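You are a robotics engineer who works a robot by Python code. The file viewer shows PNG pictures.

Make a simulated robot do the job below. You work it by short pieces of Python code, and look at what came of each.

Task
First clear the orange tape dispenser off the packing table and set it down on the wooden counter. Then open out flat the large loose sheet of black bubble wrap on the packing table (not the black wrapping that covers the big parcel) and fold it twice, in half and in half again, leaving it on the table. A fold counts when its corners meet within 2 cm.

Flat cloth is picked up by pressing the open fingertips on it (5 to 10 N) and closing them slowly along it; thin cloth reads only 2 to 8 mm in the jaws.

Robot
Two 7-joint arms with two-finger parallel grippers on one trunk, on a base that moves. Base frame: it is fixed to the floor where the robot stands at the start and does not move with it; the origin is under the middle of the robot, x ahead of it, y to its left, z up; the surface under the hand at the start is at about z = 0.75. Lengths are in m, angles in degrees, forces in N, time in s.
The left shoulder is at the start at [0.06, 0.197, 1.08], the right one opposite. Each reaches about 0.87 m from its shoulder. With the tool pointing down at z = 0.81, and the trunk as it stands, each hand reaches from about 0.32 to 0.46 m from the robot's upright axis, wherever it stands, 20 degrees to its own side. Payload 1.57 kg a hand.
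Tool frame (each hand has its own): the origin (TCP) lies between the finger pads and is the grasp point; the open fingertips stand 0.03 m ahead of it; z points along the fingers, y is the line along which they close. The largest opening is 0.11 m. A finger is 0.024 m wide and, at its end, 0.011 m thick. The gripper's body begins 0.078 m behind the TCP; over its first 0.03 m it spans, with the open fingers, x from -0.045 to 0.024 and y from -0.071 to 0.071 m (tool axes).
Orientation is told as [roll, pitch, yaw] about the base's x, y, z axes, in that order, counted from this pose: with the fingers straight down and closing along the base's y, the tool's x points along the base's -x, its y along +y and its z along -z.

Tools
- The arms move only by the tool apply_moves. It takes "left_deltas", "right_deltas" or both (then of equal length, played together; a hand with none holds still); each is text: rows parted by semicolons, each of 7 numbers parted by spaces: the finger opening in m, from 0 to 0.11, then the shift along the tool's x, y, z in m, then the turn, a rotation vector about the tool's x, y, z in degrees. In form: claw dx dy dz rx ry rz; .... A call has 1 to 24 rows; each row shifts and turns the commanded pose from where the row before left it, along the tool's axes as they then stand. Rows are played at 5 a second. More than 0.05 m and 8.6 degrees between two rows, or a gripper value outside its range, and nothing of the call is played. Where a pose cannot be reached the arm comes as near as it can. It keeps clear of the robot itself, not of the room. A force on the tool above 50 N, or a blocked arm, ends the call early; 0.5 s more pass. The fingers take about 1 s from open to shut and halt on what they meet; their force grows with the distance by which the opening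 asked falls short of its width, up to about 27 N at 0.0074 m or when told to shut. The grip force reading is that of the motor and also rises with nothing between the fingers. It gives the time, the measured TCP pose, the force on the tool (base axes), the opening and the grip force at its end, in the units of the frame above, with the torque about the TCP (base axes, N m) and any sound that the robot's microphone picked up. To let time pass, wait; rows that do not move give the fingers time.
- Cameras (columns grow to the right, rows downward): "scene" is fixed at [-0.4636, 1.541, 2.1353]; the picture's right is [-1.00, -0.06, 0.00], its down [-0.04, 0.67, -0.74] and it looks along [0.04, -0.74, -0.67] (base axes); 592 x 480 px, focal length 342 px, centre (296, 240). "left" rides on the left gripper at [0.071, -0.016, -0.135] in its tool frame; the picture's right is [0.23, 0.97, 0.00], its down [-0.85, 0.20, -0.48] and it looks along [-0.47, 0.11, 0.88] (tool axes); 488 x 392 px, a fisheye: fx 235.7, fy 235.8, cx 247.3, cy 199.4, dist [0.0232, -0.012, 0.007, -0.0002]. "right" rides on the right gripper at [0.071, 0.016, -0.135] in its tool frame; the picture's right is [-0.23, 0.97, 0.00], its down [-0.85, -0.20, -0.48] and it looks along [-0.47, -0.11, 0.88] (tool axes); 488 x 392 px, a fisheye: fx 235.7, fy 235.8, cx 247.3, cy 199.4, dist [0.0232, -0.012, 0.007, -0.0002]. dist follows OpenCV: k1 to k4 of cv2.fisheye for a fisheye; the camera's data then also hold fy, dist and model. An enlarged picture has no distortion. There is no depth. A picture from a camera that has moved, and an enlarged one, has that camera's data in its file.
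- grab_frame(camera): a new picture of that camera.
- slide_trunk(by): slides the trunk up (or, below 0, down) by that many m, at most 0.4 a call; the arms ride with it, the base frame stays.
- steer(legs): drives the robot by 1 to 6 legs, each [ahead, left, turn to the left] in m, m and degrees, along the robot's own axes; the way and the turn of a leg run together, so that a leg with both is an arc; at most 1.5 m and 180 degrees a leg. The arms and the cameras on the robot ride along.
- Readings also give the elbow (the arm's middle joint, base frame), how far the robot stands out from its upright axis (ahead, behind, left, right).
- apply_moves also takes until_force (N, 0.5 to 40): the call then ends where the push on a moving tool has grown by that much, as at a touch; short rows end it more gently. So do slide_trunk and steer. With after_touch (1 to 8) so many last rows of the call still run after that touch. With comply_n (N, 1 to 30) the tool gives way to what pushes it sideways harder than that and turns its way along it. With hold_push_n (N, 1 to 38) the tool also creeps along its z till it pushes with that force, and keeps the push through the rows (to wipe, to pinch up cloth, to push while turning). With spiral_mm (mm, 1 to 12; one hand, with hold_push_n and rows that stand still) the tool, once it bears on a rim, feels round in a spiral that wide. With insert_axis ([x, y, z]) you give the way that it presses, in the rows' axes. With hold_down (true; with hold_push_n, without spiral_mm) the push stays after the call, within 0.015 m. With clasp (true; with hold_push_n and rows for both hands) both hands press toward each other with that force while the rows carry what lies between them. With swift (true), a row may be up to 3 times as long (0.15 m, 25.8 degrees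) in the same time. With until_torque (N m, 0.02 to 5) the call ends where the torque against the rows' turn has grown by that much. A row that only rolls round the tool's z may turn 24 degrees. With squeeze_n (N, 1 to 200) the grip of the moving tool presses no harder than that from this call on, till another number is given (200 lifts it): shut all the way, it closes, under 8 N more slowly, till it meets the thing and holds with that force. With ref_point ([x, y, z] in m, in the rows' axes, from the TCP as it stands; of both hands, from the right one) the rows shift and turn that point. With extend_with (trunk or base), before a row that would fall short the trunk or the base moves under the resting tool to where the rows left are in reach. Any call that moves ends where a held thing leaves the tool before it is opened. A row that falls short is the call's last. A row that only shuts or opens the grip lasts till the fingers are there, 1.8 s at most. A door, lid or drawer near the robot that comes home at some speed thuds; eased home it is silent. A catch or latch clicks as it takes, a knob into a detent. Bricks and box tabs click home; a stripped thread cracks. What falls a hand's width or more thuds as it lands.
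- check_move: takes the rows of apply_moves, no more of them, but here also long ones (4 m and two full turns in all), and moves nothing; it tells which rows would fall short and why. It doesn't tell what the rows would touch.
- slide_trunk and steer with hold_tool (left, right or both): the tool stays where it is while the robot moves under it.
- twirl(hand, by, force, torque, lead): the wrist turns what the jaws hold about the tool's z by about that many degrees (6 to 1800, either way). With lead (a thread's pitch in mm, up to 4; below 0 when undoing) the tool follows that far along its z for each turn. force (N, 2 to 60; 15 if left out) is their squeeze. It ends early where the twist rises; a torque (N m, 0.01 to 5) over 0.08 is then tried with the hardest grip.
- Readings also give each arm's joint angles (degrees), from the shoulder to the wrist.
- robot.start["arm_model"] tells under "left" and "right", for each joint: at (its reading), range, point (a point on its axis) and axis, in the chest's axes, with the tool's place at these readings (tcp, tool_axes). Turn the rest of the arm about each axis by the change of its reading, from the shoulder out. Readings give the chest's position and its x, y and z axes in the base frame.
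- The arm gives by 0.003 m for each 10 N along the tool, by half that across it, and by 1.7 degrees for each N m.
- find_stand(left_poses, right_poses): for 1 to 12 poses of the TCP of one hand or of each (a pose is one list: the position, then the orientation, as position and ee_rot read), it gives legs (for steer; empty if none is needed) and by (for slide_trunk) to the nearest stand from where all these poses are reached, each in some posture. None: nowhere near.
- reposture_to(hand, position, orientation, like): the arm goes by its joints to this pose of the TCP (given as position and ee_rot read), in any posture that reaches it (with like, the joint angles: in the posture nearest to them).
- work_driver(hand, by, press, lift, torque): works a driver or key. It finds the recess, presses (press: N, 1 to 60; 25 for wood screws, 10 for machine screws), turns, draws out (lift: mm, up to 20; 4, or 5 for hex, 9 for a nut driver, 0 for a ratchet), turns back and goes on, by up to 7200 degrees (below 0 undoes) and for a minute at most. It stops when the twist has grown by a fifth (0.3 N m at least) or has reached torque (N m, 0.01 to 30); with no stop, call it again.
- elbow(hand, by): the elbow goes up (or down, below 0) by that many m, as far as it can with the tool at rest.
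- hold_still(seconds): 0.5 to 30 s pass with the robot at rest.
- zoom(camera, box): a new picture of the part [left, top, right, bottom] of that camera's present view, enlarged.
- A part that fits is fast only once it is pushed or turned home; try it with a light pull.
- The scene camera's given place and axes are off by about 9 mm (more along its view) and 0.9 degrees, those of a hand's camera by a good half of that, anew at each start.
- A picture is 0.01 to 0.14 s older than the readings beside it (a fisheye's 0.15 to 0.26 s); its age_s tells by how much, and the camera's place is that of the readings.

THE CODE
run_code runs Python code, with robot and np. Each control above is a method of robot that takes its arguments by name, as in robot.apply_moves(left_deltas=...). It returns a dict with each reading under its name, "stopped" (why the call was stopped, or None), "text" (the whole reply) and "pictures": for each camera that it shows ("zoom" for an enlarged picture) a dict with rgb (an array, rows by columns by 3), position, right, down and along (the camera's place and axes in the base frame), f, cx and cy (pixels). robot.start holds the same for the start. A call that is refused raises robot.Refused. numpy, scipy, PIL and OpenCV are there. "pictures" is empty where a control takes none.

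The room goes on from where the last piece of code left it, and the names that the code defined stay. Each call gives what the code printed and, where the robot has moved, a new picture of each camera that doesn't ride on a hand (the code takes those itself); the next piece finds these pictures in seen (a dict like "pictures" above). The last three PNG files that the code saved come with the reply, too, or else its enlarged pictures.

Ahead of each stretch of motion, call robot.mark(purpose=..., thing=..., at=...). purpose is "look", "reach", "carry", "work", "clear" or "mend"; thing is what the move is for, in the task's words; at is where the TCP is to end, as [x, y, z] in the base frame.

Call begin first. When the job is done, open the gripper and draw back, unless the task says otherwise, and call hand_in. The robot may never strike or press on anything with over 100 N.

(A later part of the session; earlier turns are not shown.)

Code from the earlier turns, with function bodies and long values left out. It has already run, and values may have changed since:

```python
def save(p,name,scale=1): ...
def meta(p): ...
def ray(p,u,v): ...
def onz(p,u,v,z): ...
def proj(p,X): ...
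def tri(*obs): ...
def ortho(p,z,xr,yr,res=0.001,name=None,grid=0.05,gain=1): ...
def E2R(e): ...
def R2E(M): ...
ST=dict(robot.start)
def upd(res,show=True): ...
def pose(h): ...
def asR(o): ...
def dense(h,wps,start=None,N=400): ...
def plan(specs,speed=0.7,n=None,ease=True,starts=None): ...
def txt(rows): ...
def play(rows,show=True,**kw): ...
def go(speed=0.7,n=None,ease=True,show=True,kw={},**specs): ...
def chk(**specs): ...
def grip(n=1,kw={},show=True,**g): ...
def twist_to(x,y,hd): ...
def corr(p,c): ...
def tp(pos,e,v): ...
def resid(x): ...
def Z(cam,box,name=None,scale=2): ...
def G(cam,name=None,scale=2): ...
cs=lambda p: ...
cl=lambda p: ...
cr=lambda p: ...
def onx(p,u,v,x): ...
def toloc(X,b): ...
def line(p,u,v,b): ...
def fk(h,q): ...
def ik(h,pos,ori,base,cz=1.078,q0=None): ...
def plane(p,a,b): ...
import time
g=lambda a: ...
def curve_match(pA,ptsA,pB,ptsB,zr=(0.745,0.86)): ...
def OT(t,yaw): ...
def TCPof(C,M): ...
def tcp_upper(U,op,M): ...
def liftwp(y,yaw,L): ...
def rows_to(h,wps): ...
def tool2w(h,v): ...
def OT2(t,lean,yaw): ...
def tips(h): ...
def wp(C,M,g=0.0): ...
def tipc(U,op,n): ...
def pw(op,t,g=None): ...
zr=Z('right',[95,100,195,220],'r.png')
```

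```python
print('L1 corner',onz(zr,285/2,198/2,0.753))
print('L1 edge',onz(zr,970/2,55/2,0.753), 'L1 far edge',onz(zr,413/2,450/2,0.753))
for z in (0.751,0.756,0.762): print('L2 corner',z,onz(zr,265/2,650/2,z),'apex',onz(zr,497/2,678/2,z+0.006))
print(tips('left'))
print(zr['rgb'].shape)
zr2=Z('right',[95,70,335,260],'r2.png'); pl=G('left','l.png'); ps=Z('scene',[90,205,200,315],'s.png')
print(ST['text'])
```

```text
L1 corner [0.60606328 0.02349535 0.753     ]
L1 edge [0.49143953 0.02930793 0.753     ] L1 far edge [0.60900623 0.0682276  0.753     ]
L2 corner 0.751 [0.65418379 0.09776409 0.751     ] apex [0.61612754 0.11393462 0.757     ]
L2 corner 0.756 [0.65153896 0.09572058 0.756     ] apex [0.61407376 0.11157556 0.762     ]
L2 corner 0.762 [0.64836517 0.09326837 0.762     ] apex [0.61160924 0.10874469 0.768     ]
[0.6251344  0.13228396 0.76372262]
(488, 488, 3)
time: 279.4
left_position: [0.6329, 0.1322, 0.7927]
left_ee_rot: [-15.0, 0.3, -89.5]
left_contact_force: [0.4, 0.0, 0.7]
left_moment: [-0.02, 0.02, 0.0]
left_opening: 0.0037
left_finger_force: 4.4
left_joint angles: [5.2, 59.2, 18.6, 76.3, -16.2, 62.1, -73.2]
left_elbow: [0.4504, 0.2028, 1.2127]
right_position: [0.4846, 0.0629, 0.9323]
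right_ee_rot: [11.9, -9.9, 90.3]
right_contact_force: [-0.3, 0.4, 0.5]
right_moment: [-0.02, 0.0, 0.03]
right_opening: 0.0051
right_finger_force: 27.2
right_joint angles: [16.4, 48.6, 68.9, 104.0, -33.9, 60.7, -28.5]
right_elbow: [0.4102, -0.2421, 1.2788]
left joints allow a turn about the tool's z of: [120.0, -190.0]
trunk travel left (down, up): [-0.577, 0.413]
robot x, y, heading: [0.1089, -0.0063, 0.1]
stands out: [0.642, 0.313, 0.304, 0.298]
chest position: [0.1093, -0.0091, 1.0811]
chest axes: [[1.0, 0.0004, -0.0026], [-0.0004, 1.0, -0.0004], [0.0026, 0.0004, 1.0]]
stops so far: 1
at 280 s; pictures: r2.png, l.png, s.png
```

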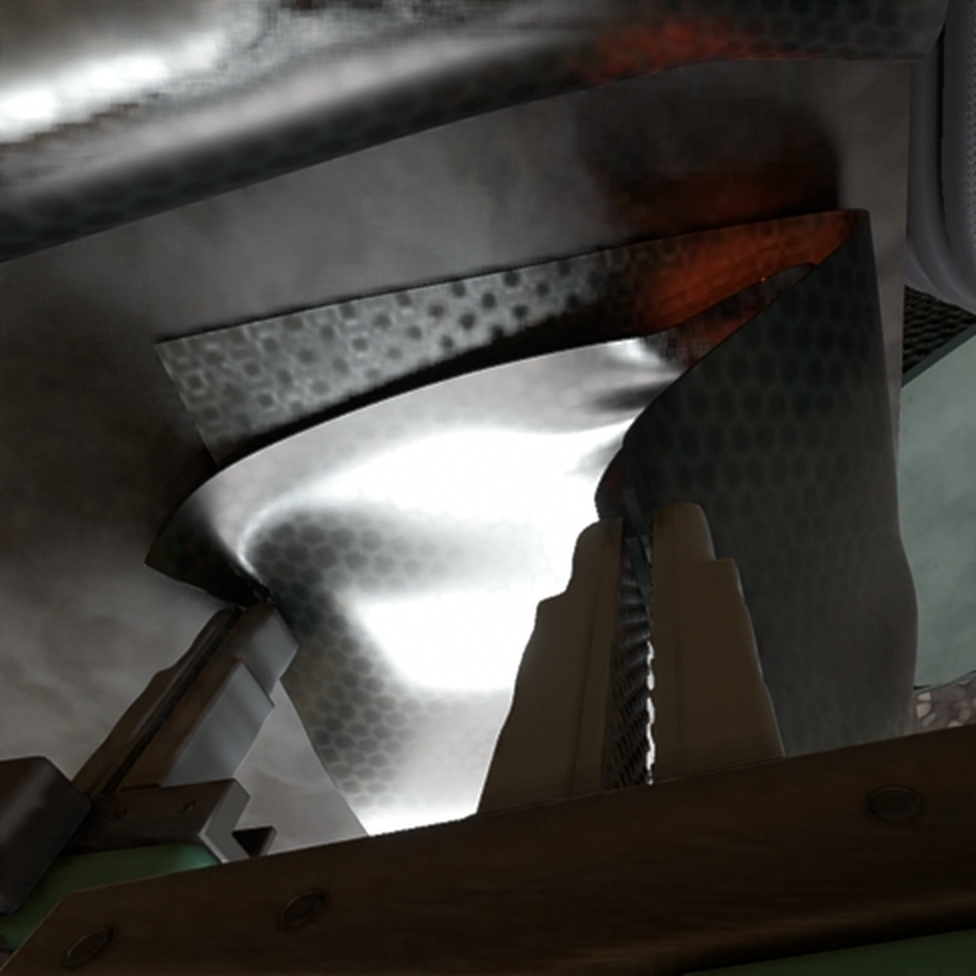

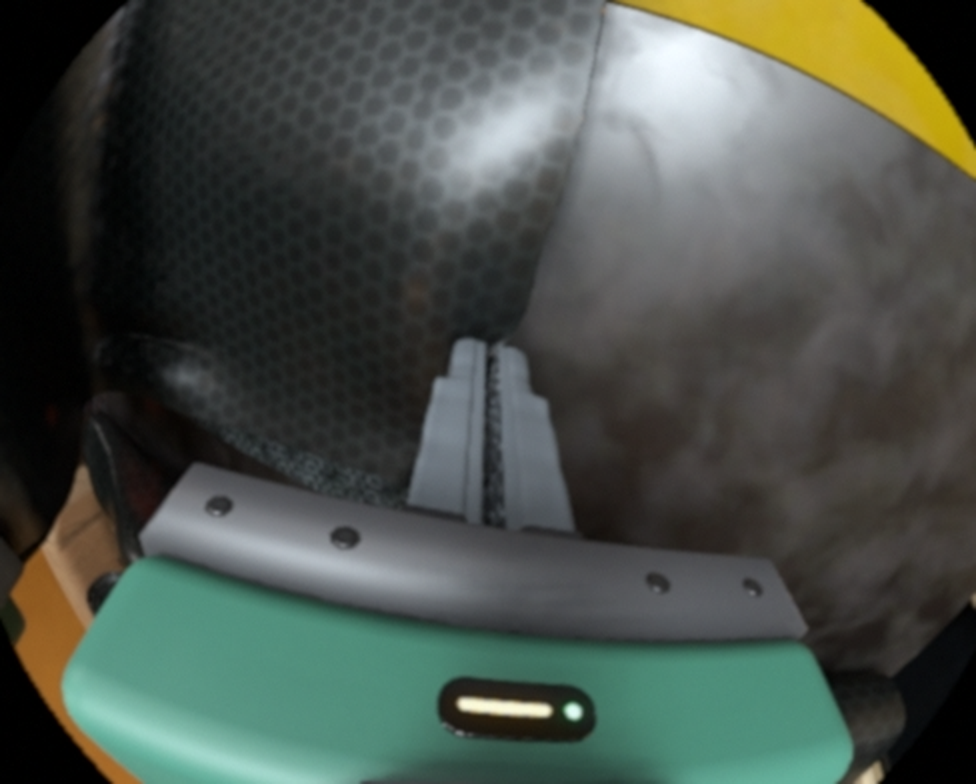

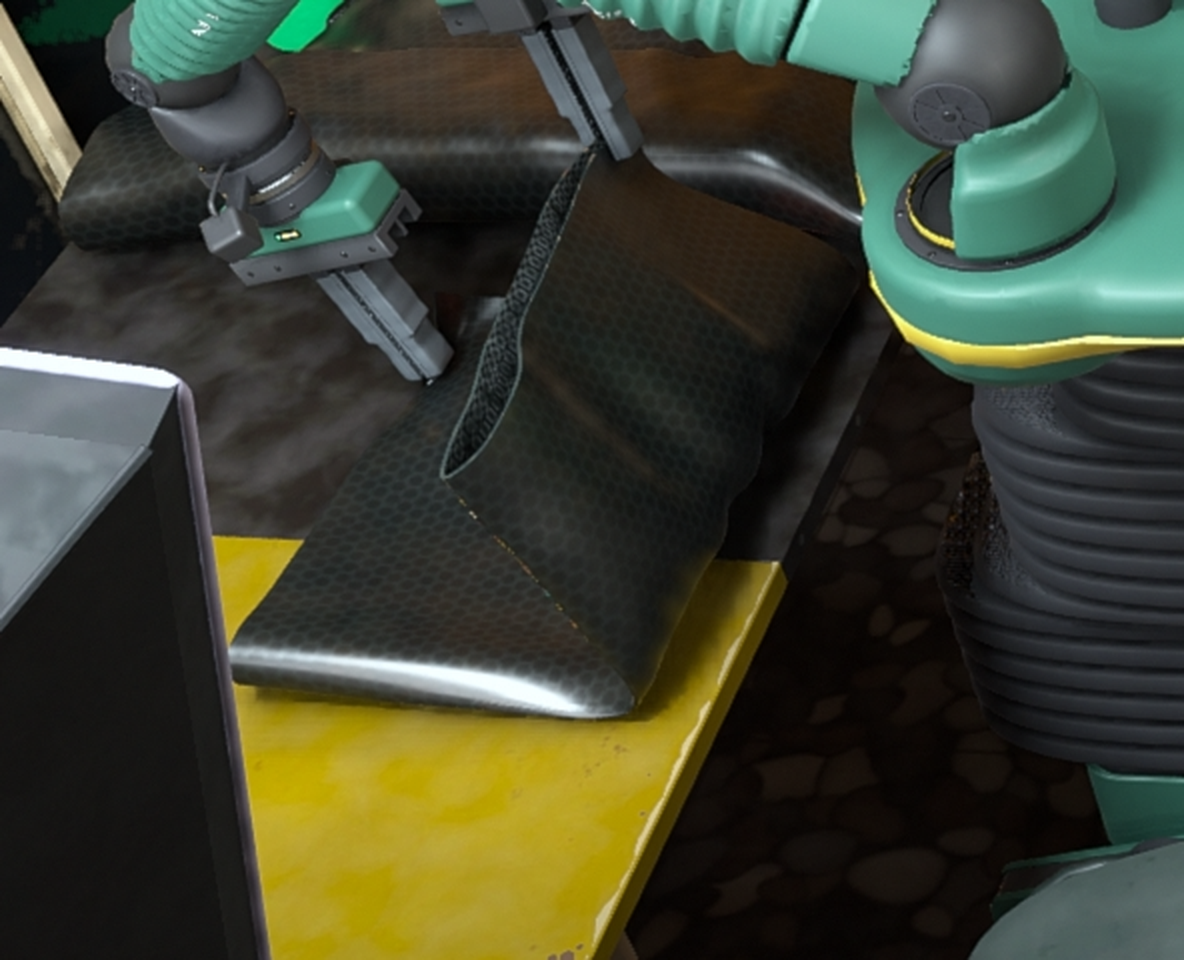

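```python
zs=Z('scene',[105,215,165,265],'s.png')
from PIL import Image
def boost(p,name,g=0.5,box=None,scale=2):
    a=p['rgb'].astype(float)/255
    a=(np.clip(a,0,1)**g*255).astype(np.uint8)
    im=Image.fromarray(a)
    if box: im=im.crop(box)
    im=im.resize((im.width*scale,im.height*scale),Image.BICUBIC); im.save(name)
boost(zs,'s.png',0.55)
boost(zr,'r.png',0.45)
def prj(p,X):
    d=np.array(X)-np.array(p['position']); z=d@np.array(p['along'])
    return (2*(p['cx']+p['f']*(d@np.array(p['right']))/z)).round(), (2*(p['cy']+p['f']*(d@np.array(p['down']))/z)).round()
for z in (0.751,0.765,0.78,0.795):
    X=onz(zr,265/2,650/2,z); print(z,X.round(3),prj(zs,X))
print('tips',prj(zs,tips('left')),'L1',prj(zs,[0.606,0.0235,0.753]))
```

```text
0.751 [0.654 0.098 0.751] (np.float64(402.0), np.float64(565.0))
0.765 [0.647 0.092 0.765] (np.float64(418.0), np.float64(521.0))
0.78 [0.639 0.086 0.78 ] (np.float64(434.0), np.float64(472.0))
0.795 [0.631 0.08  0.795] (np.float64(451.0), np.float64(424.0))
tips (np.float64(433.0), np.float64(614.0)) L1 (np.float64(645.0), np.float64(407.0))
at 280 s; pictures: s.png, r.png
```

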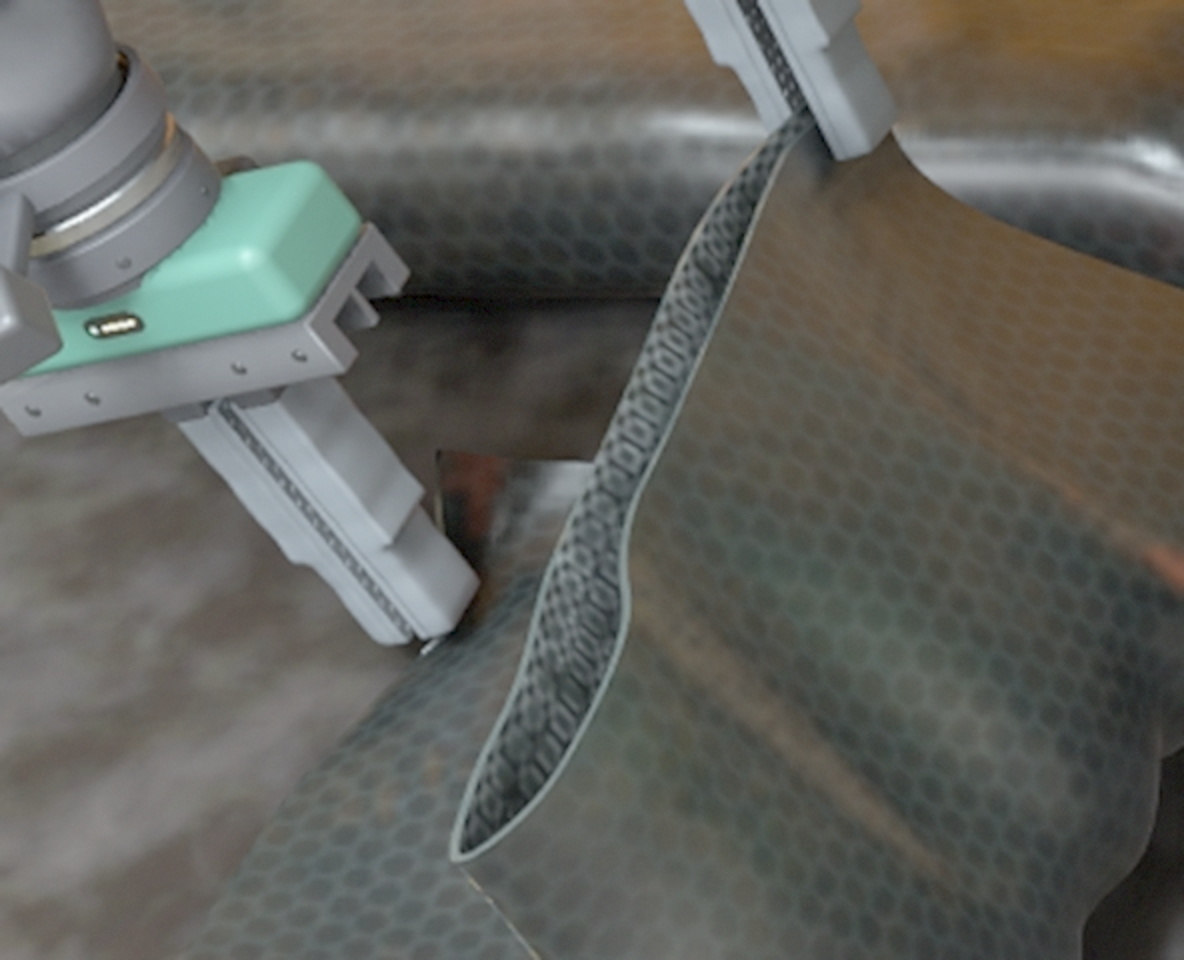

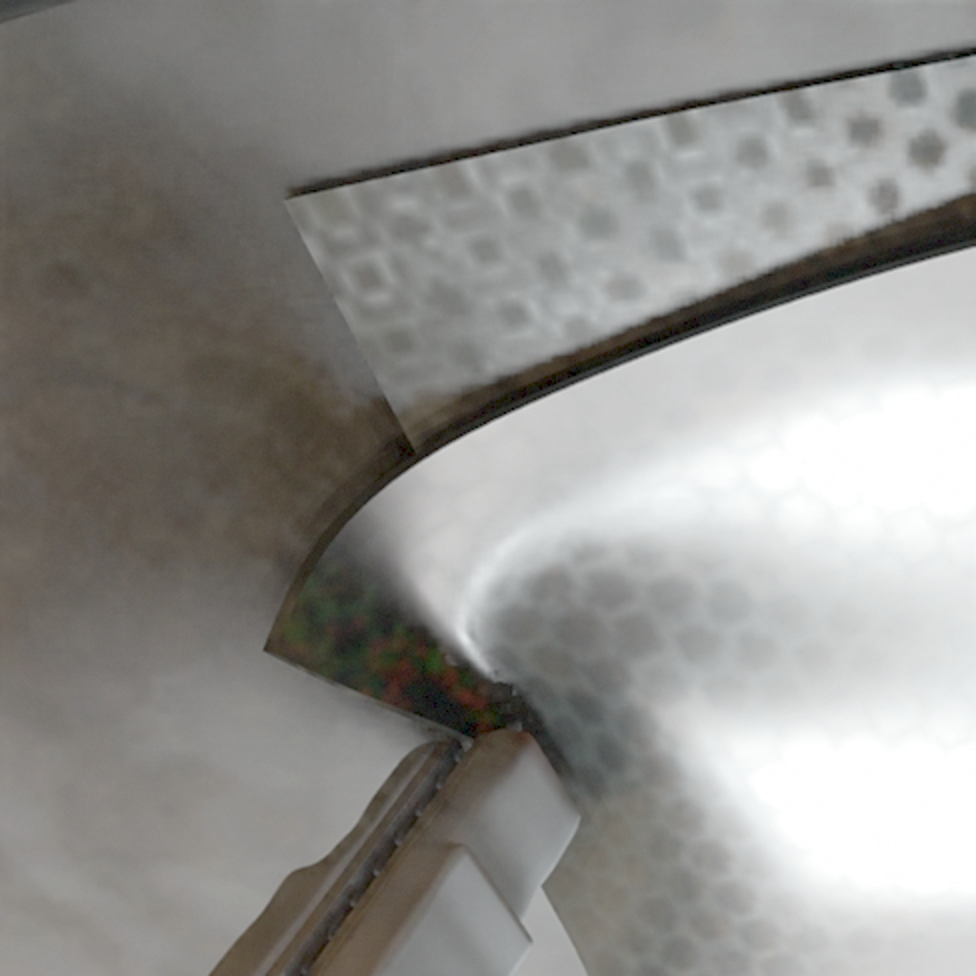

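```python
MRp=OT2(-30,12,90); MLl=OT2(-15,-33,-90)
a=chk(right=[wp([0.526,0.041,0.759],MRp)],left=[wp([0.597,0.075,0.768],MLl)])
print(a)
a=chk(right=[wp([0.584,0.048,0.764],OT2(-22,13,90))],left=[wp([0.597,0.075,0.762],MLl)])
print(a)
```

```text
every row is in reach
None
every row is in reach
None
at 280 s; pictures: scene
```

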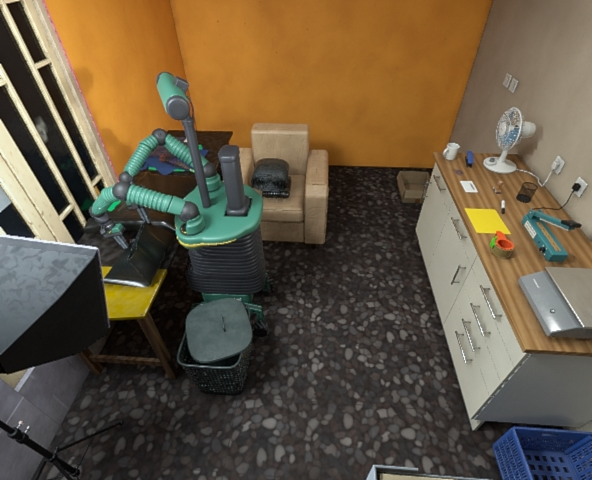

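```python
robot.mark(purpose="mend",thing="bottom layer of the bubble wrap sheet (pin it)",at=list(TCPof([0.526,0.041,0.759],MRp).round(3)))
res=go(speed=0.45,right=[wp([0.515,0.052,0.845],OT2(-22,11,90)),wp([0.526,0.042,0.782],MRp)])
time.sleep(0.6)
zr=Z('right',[110,70,330,260],'r.png'); pl=G('left','l.png'); ps=Z('scene',[90,205,200,315],'s.png')
```

```text
t 282.0 stopped: None
  left [0.6331, 0.132, 0.7926] [-15.0, 0.3, -89.5] F [0.0, 0.0, 0.1] op 0.0037 gf 4.6 q [5.2, 59.1, 18.6, 76.4, -16.2, 62.1, -73.2]
  right [0.5423, 0.0358, 0.8063] [29.8, -12.3, 90.2] F [0.7, -0.6, -0.3] op 0.0051 gf 27.3 q [9.3, 75.7, 57.3, 75.7, -33.5, 74.3, -49.0]
  base [0.1089, -0.0063, 0.1] chest [0.1099, -0.0093, 1.0811]
   ["right joints allow a turn about the tool's z of: [260.0, -140.0]", 'stops so far: 1']
at 282 s; pictures: scene, r.png, l.png, s.png
```

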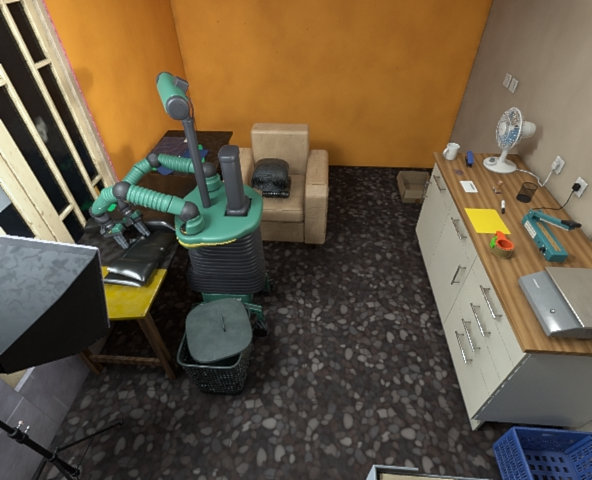

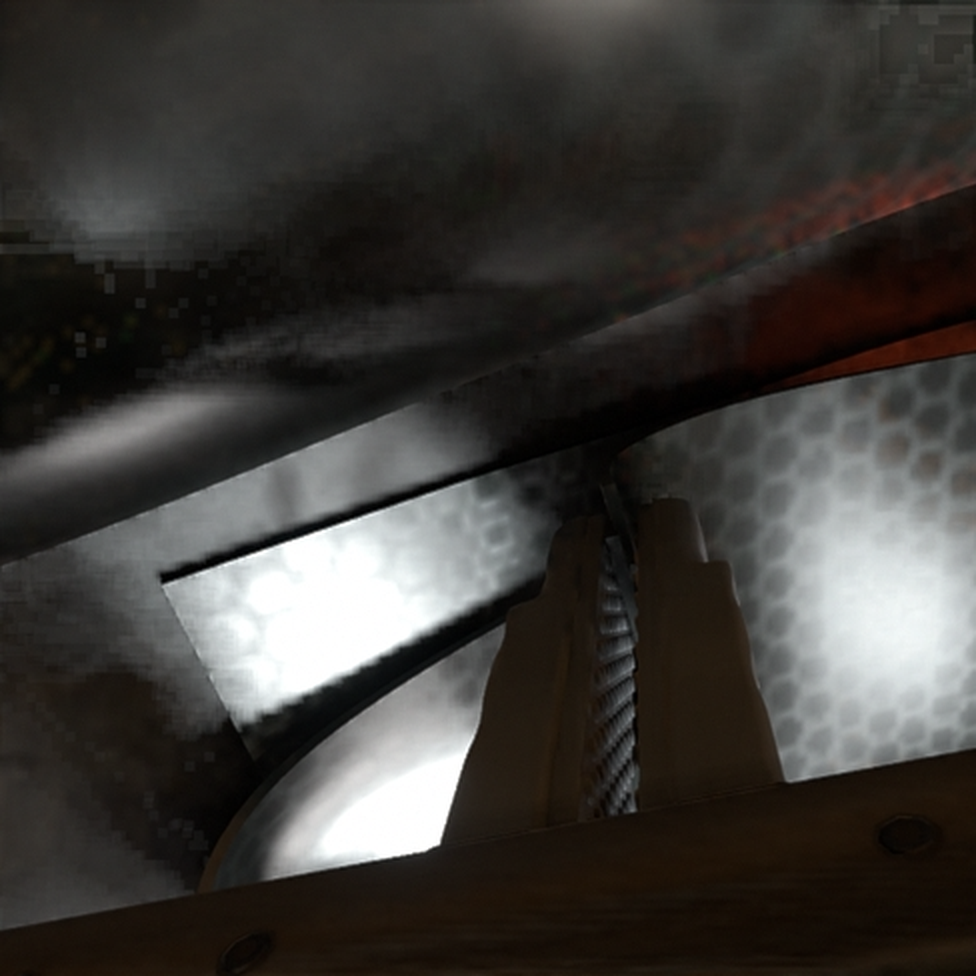

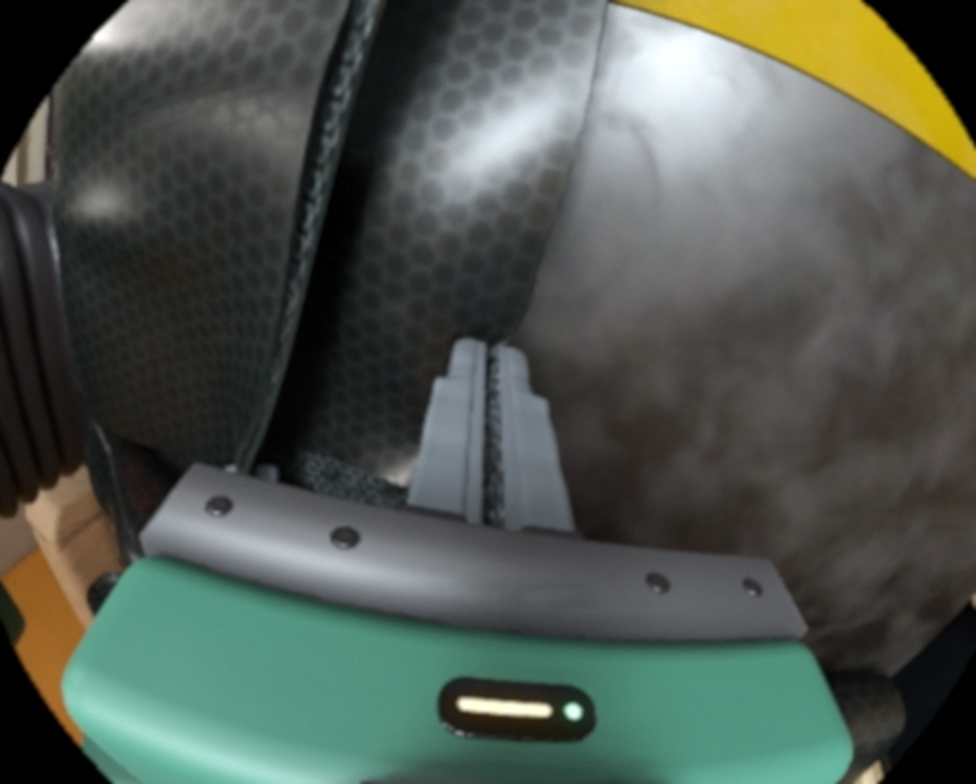

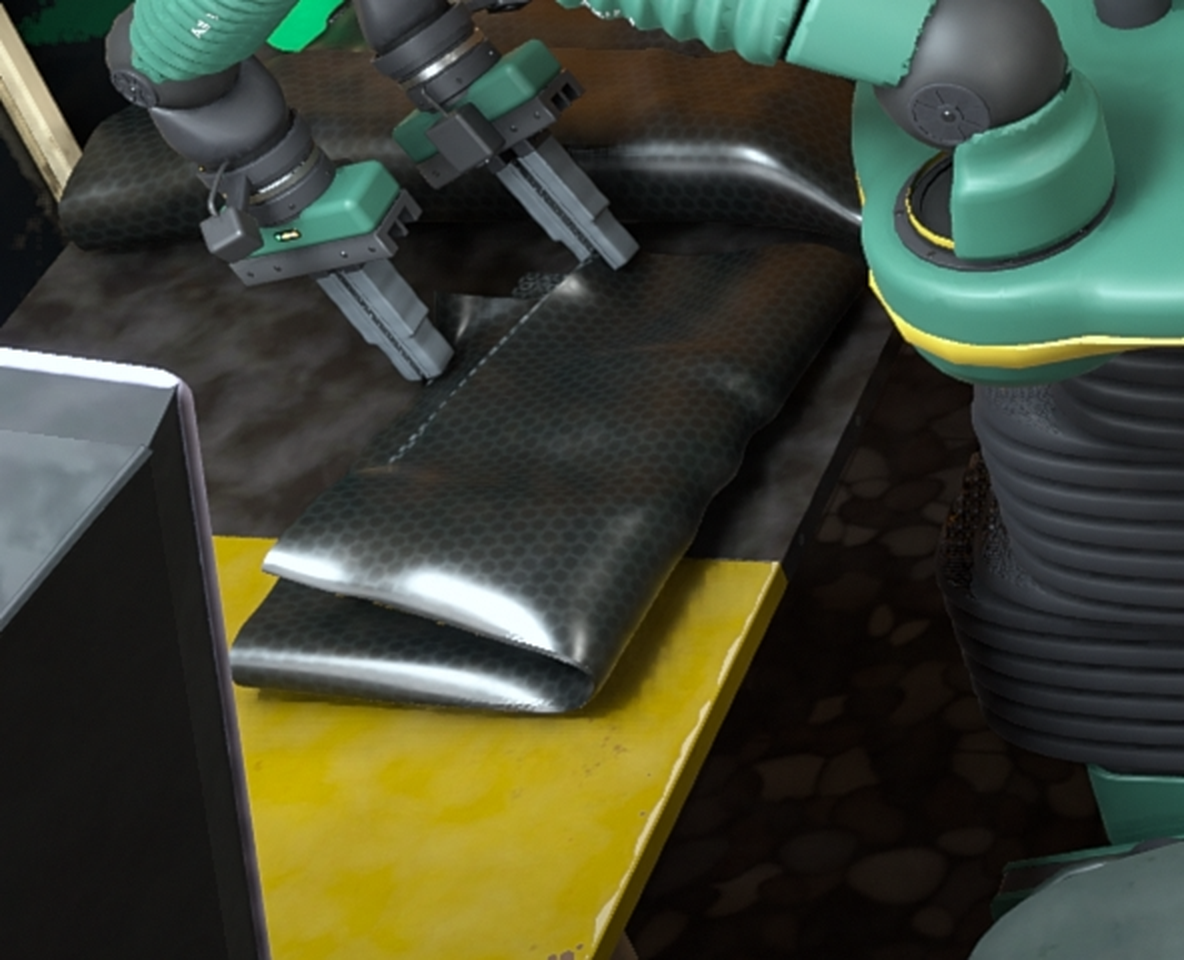

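```python
print('L1 corner',onz(zr,162/2,583/2,0.753),'edge',onz(zr,480/2,475/2,0.753),onz(zr,600/2,437/2,0.753),onz(zr,960/2,325/2,0.753),'far',onz(zr,255/2,770/2,0.753))
print(tips('right'))
```

```text
L1 corner [0.60608459 0.02462511 0.753     ] edge [0.54182399 0.02692127 0.753     ] [0.51262785 0.02859369 0.753     ] [0.39977797 0.03561727 0.753     ] far [0.60868837 0.07363415 0.753     ]
[0.52737151 0.04129374 0.78086461]
at 282 s; pictures: none, as the robot has not moved
```

```python
res=go(n=4,right=[wp([0.526,0.0425,0.7585],MRp)])
Fz=ST['right_contact_force'][2]
if not res['stopped'] and 3<abs(Fz)<20:
    MLl=OT2(-12,-32,-90)
    robot.mark(purpose="mend",thing="slipped far corner of the bubble wrap sheet",at=list(TCPof([0.599,0.077,0.771],MLl).round(3)))
    res=go(n=9,left=[wp([0.613,0.103,0.769],OT2(-14,-18,-90)),wp([0.599,0.077,0.771],MLl)])
time.sleep(0.6)
zr=Z('right',[110,70,330,260],'r.png'); pl=G('left','l.png'); ps=Z('scene',[90,205,200,315],'s.png')
```

```text
t 283.3 stopped: None
  left [0.6326, 0.132, 0.7931] [-14.9, 0.3, -89.5] F [-0.3, -0.2, 0.8] op 0.0037 gf 4.7 q [5.3, 58.9, 18.7, 76.4, -16.2, 62.2, -73.2]
  right [0.5401, 0.039, 0.7877] [30.4, -12.2, 90.0] F [0.9, -1.5, 10.8] op 0.0051 gf 27.1 q [8.3, 78.5, 56.9, 73.5, -34.6, 74.3, -49.4]
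  base [0.1089, -0.0063, 0.1] chest [0.1101, -0.0101, 1.0802]
   ["right joints allow a turn about the tool's z of: [260.0, -130.0]", 'stops so far: 1']
t 285.7 stopped: None
  left [0.6042, 0.093, 0.7961] [-12.1, -32.3, -90.1] F [0.3, 0.6, -0.2] op 0.0037 gf 4.1 q [28.3, 62.4, 36.3, 88.3, -1.9, 51.7, -96.9]
  right [0.5401, 0.039, 0.7877] [30.4, -12.1, 90.0] F [0.2, -1.6, 10.5] op 0.0051 gf 27.0 q [8.3, 78.5, 56.9, 73.5, -34.6, 74.4, -49.4]
  base [0.1089, -0.0063, 0.1] chest [0.1098, -0.0098, 1.08]
   ["left joints allow a turn about the tool's z of: [110.0, -310.0]", 'stops so far: 1']
at 286 s; pictures: scene, r.png, l.png, s.png
```

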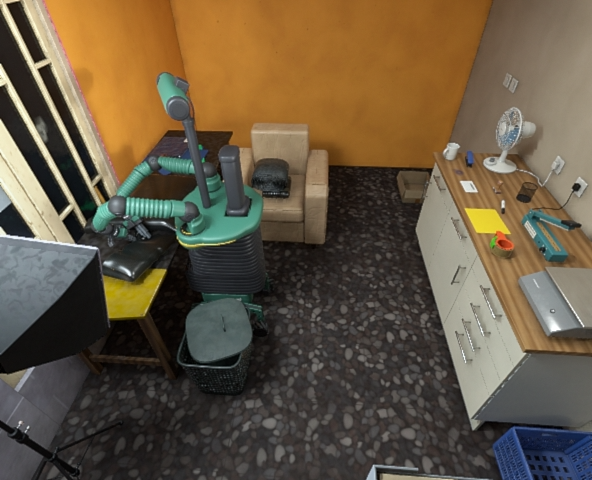

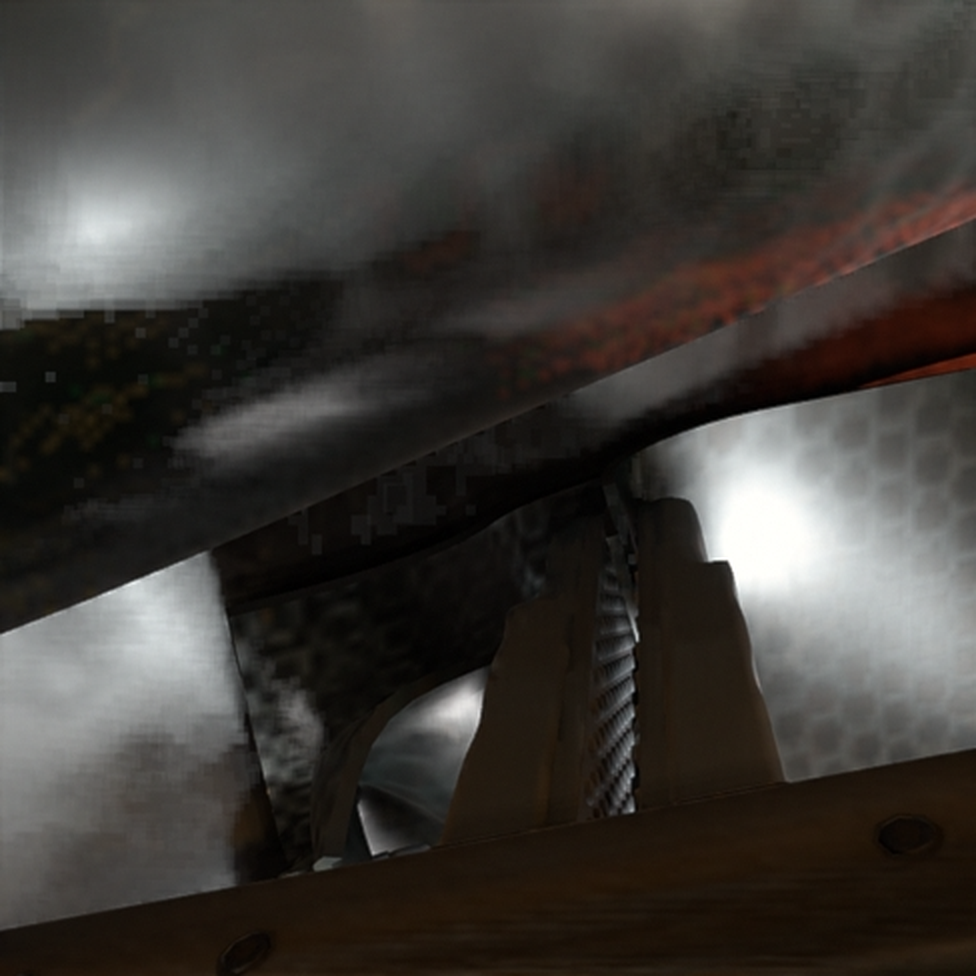

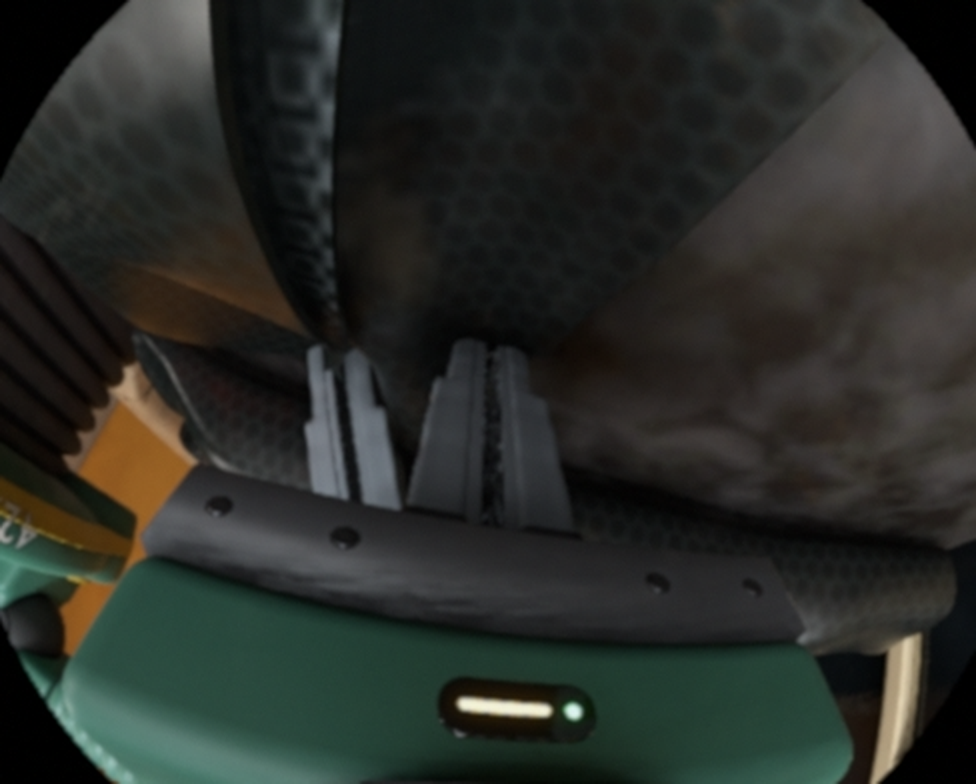

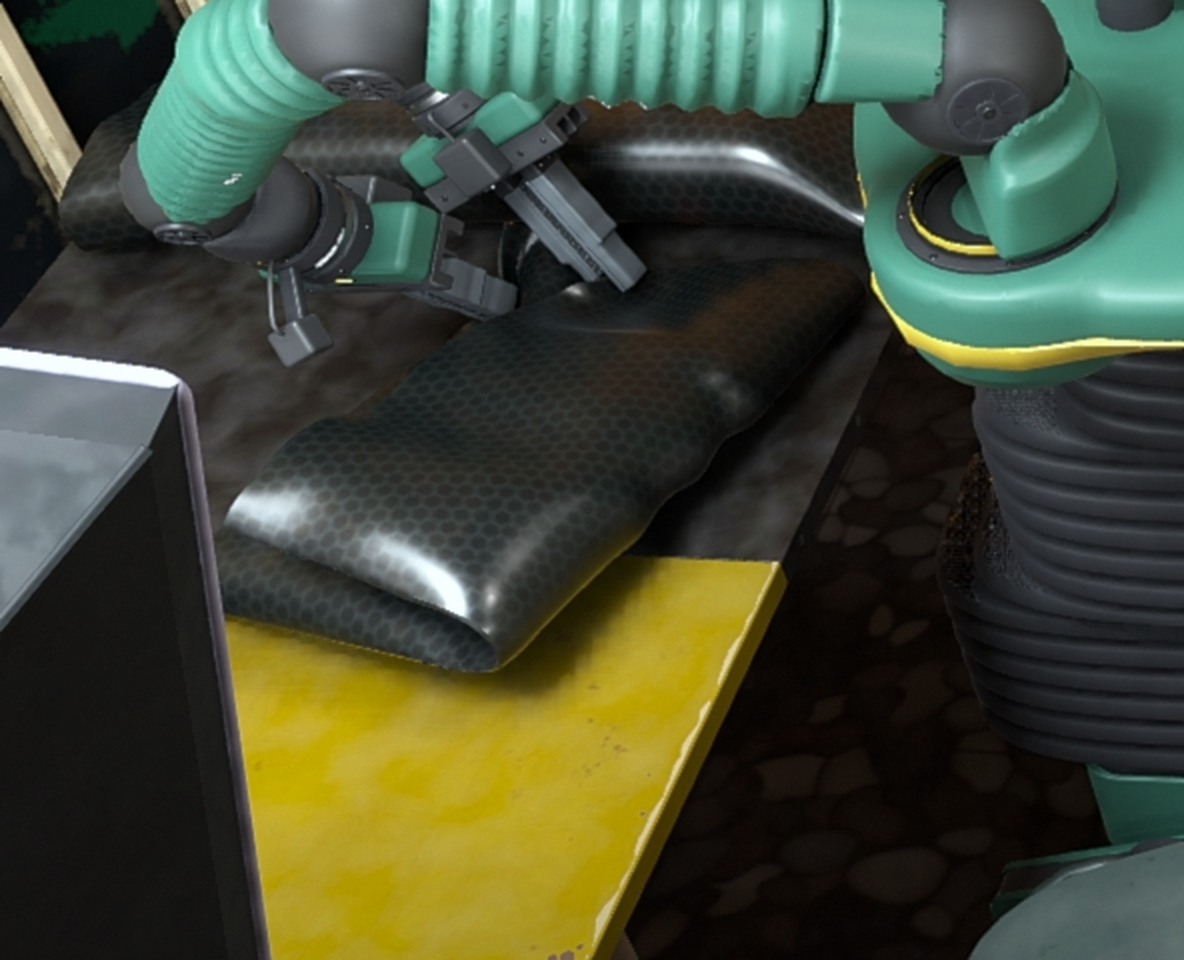

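```python
c1=onz(zr,228/2,612/2,0.753); e1=onz(zr,283/2,868/2,0.753); e2=onz(zr,470/2,533/2,0.753)
print('L1 corner',c1,'far edge pt',e1,'right edge',e2, onz(zr,960/2,357/2,0.753))
d=(e1-c1)/np.linalg.norm(e1-c1); print('far edge angle',np.degrees(np.arctan2(d[0],d[1])))
print(tips('left'),tips('right'))
boost(zr,'r.png',0.5)
zs=Z('scene',[115,210,175,260]); boost(zs,'s.png',0.55)
zl=Z('left',[150,110,330,270]); boost(zl,'l.png',0.55)
for u,v in [(880,45),(700,215),(590,310)]: print([onz(pl,u/2,v/2,z).round(3) for z in (0.757,0.77)])
```

```text
L1 corner [0.59504342 0.02562063 0.753     ] far edge pt [0.60899476 0.08603027 0.753     ] right edge [0.55026174 0.02911044 0.753     ] [0.41757513 0.03519771 0.753     ]
far edge angle 13.004202703435679
[0.5978841  0.07733658 0.77130551] [0.52491899 0.04442397 0.76239946]
[array([0.67 , 0.221, 0.757]), array([0.664, 0.222, 0.77 ])]
[array([0.649, 0.159, 0.757]), array([0.645, 0.167, 0.77 ])]
[array([0.629, 0.11 , 0.757]), array([0.628, 0.123, 0.77 ])]
at 286 s; pictures: r.png, s.png, l.png
```

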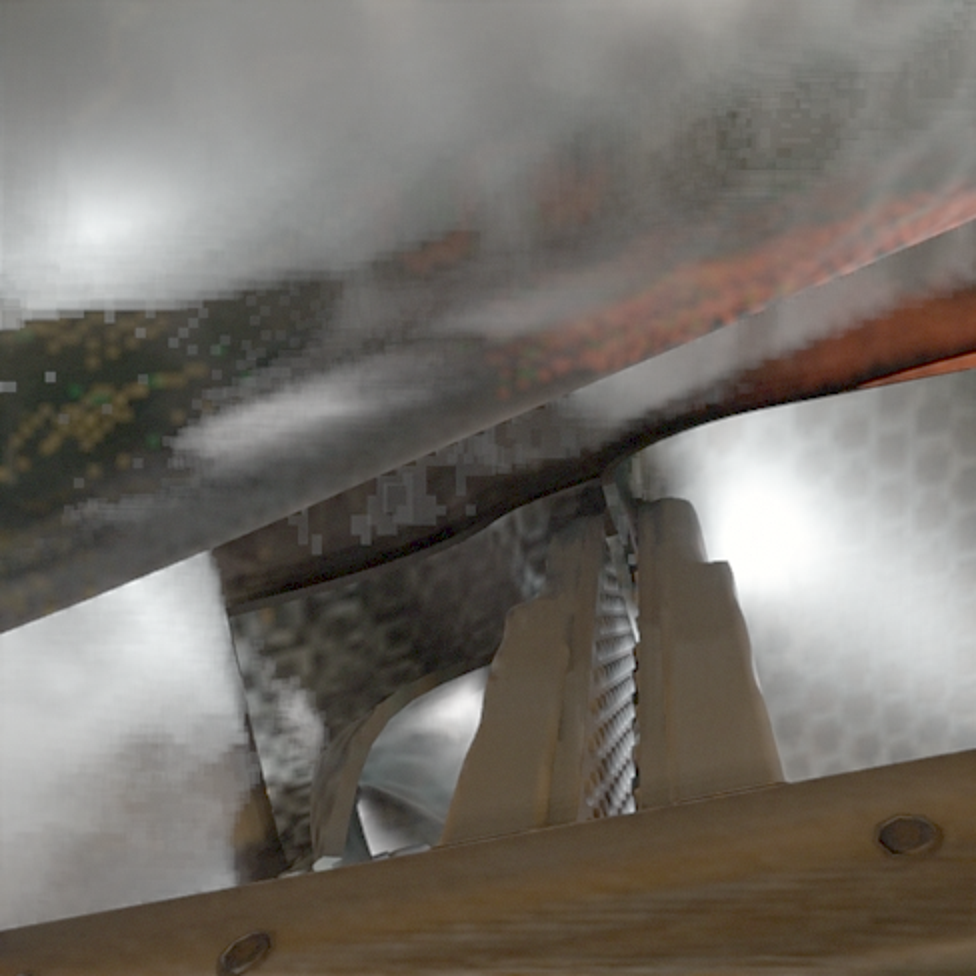

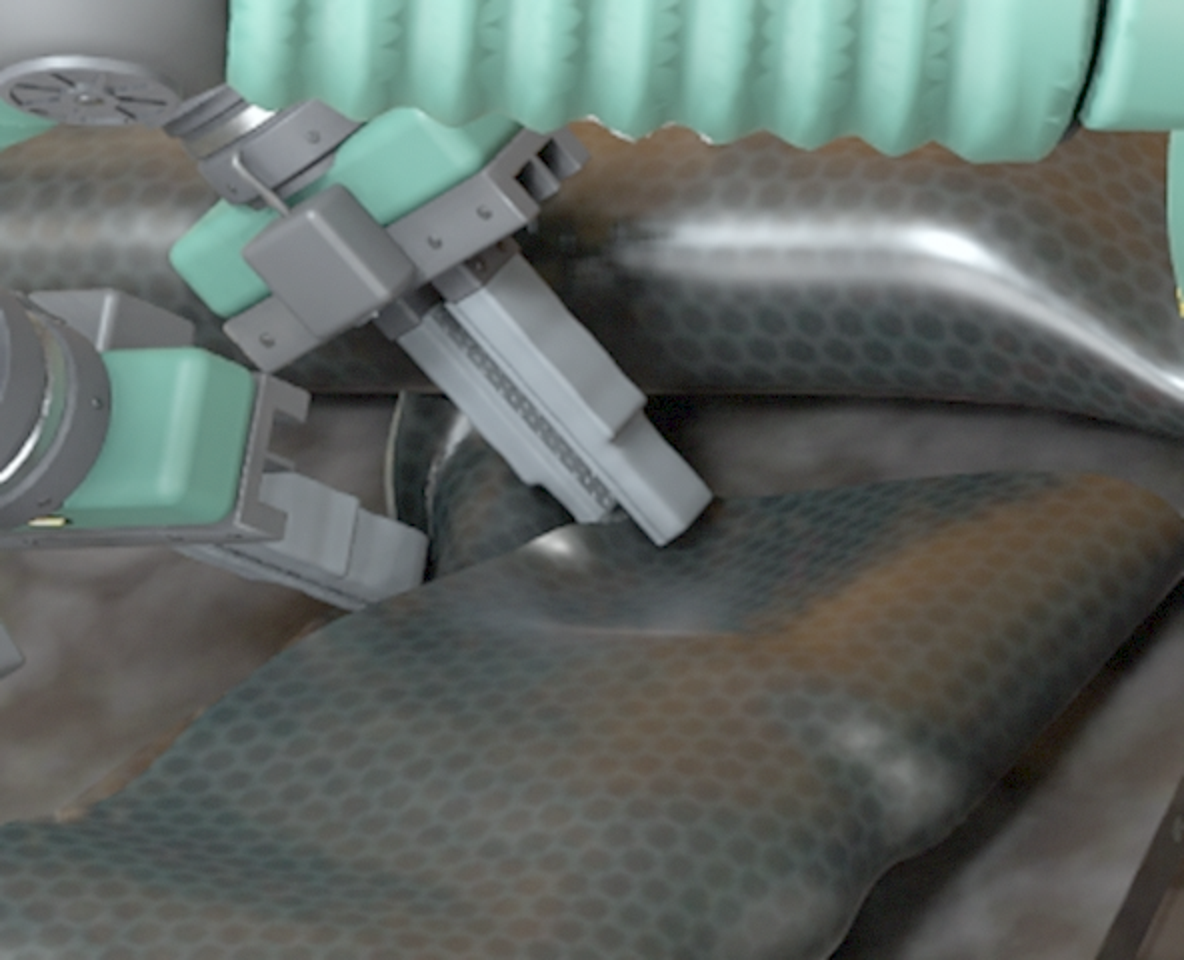

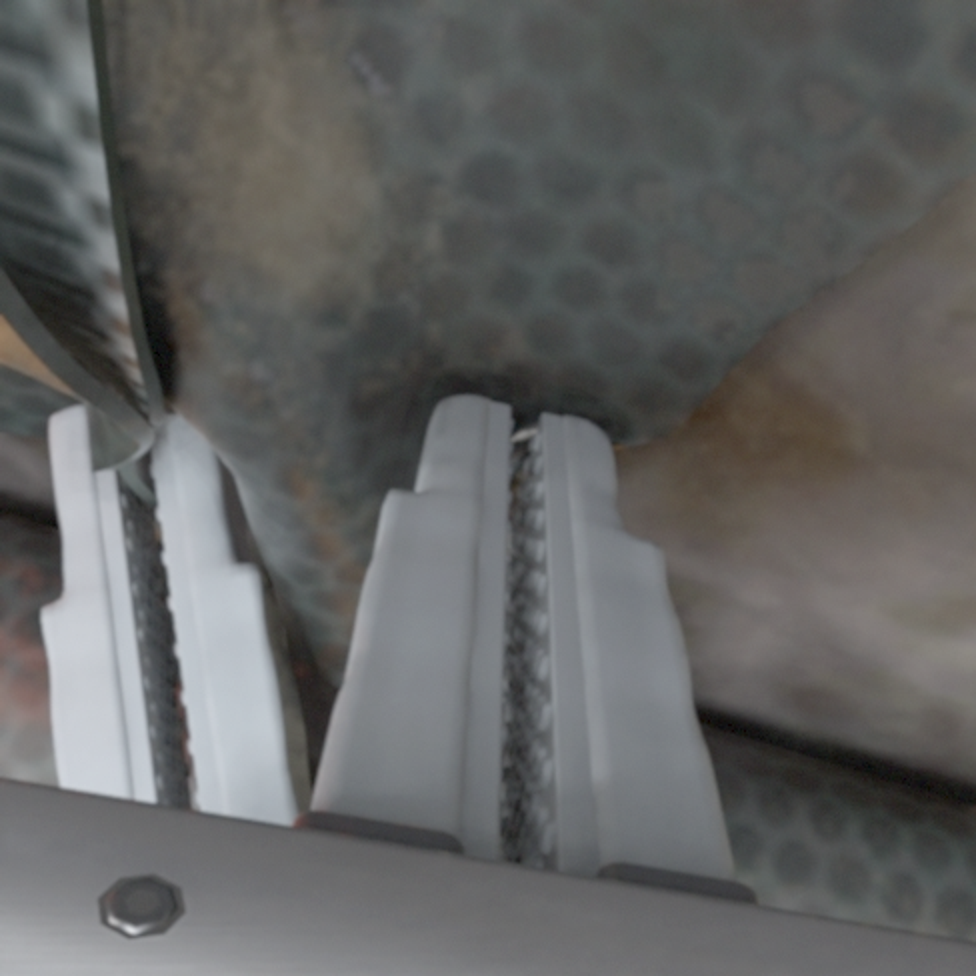

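```python
MLl=OT2(-7,-32,-90)
res=go(n=4,left=[wp([0.586,0.078,0.768],MLl)])
time.sleep(0.6)
zr=Z('right',[110,70,330,260]); boost(zr,'r.png',0.5); zl=Z('left',[150,80,370,270]); boost(zl,'l.png',0.55)
print(tips('left'),tips('right'))
```

```text
t 287.3 stopped: None
  left [0.591, 0.0924, 0.793] [-7.1, -32.0, -90.1] F [0.1, 1.1, -0.9] op 0.0037 gf 4.6 q [31.6, 59.0, 37.3, 98.0, -1.5, 41.5, -97.6]
  right [0.5401, 0.0391, 0.7877] [30.4, -12.1, 90.0] F [0.9, -2.3, 9.8] op 0.0051 gf 26.8 q [8.3, 78.5, 56.9, 73.4, -34.6, 74.4, -49.4]
  base [0.1089, -0.0063, 0.1] chest [0.1098, -0.0097, 1.08]
   ["left joints allow a turn about the tool's z of: [120.0, -310.0]", 'stops so far: 1']
[0.58726443 0.07663082 0.76775364] [0.52491899 0.04452397 0.76239946]
at 287 s; pictures: scene, r.png, l.png
```

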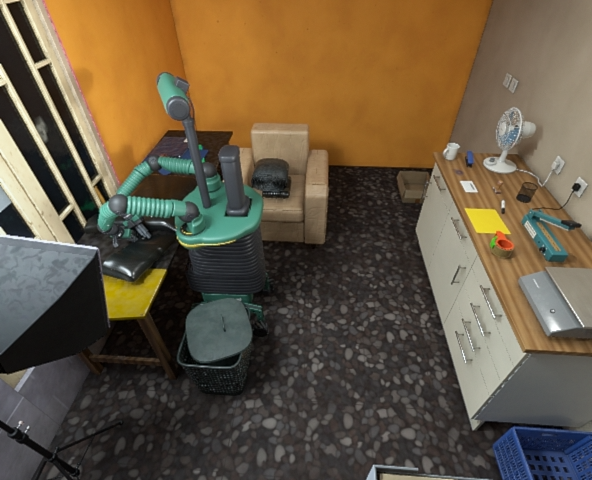

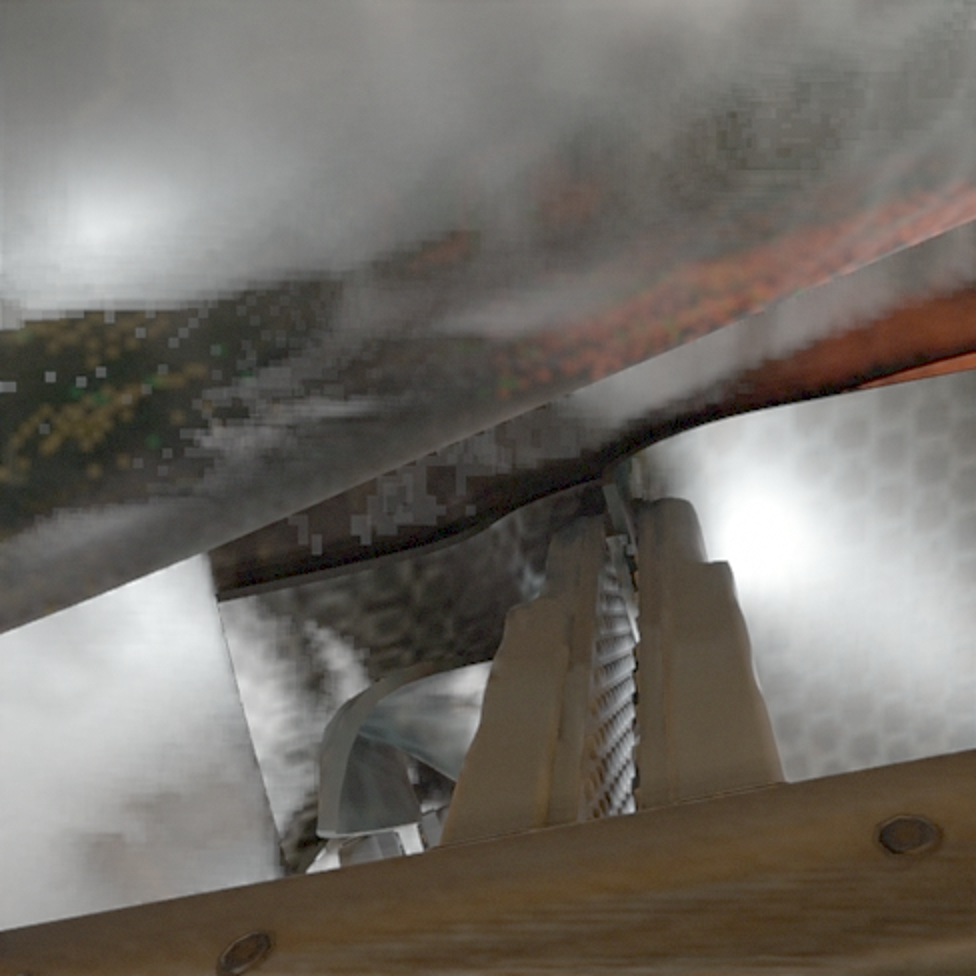

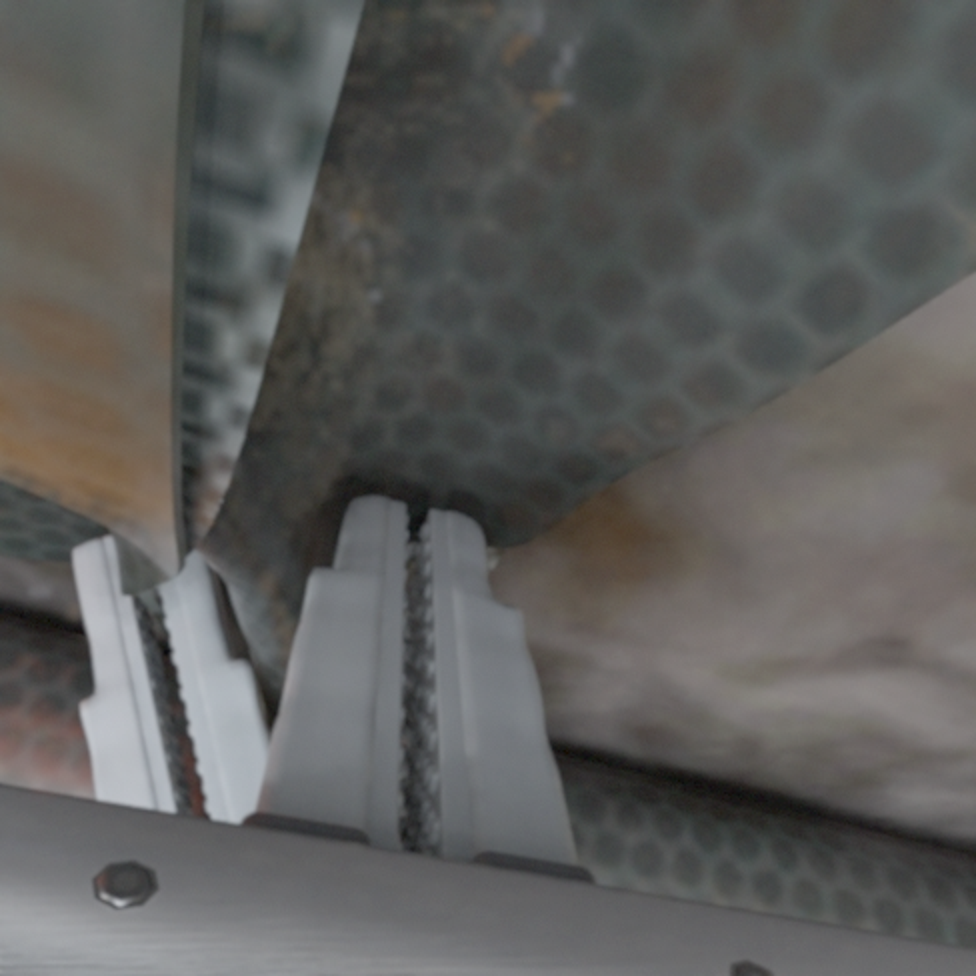

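```python
c1=onz(zr,218/2,603/2,0.753); e1=onz(zr,283/2,868/2,0.753)
print(c1,e1)
for u,v in [(975,270),(750,412),(600,492),(540,540),(495,550)]: print((u,v),[onz(zl,u/2,v/2,z).round(4) for z in (0.757,0.765)])
```

```text
[0.59575128 0.02343001 0.753     ] [0.60897184 0.08610026 0.753     ]
(975, 270) [array([0.6526, 0.16  , 0.757 ]), array([0.6484, 0.1649, 0.765 ])]
(750, 412) [array([0.6375, 0.1275, 0.757 ]), array([0.6344, 0.1348, 0.765 ])]
(600, 492) [array([0.6213, 0.0995, 0.757 ]), array([0.6193, 0.1088, 0.765 ])]
(540, 540) [array([0.6144, 0.0803, 0.757 ]), array([0.613, 0.091, 0.765])]
(495, 550) [array([0.6063, 0.0728, 0.757 ]), array([0.6055, 0.0841, 0.765 ])]
at 287 s; pictures: none, as the robot has not moved
```

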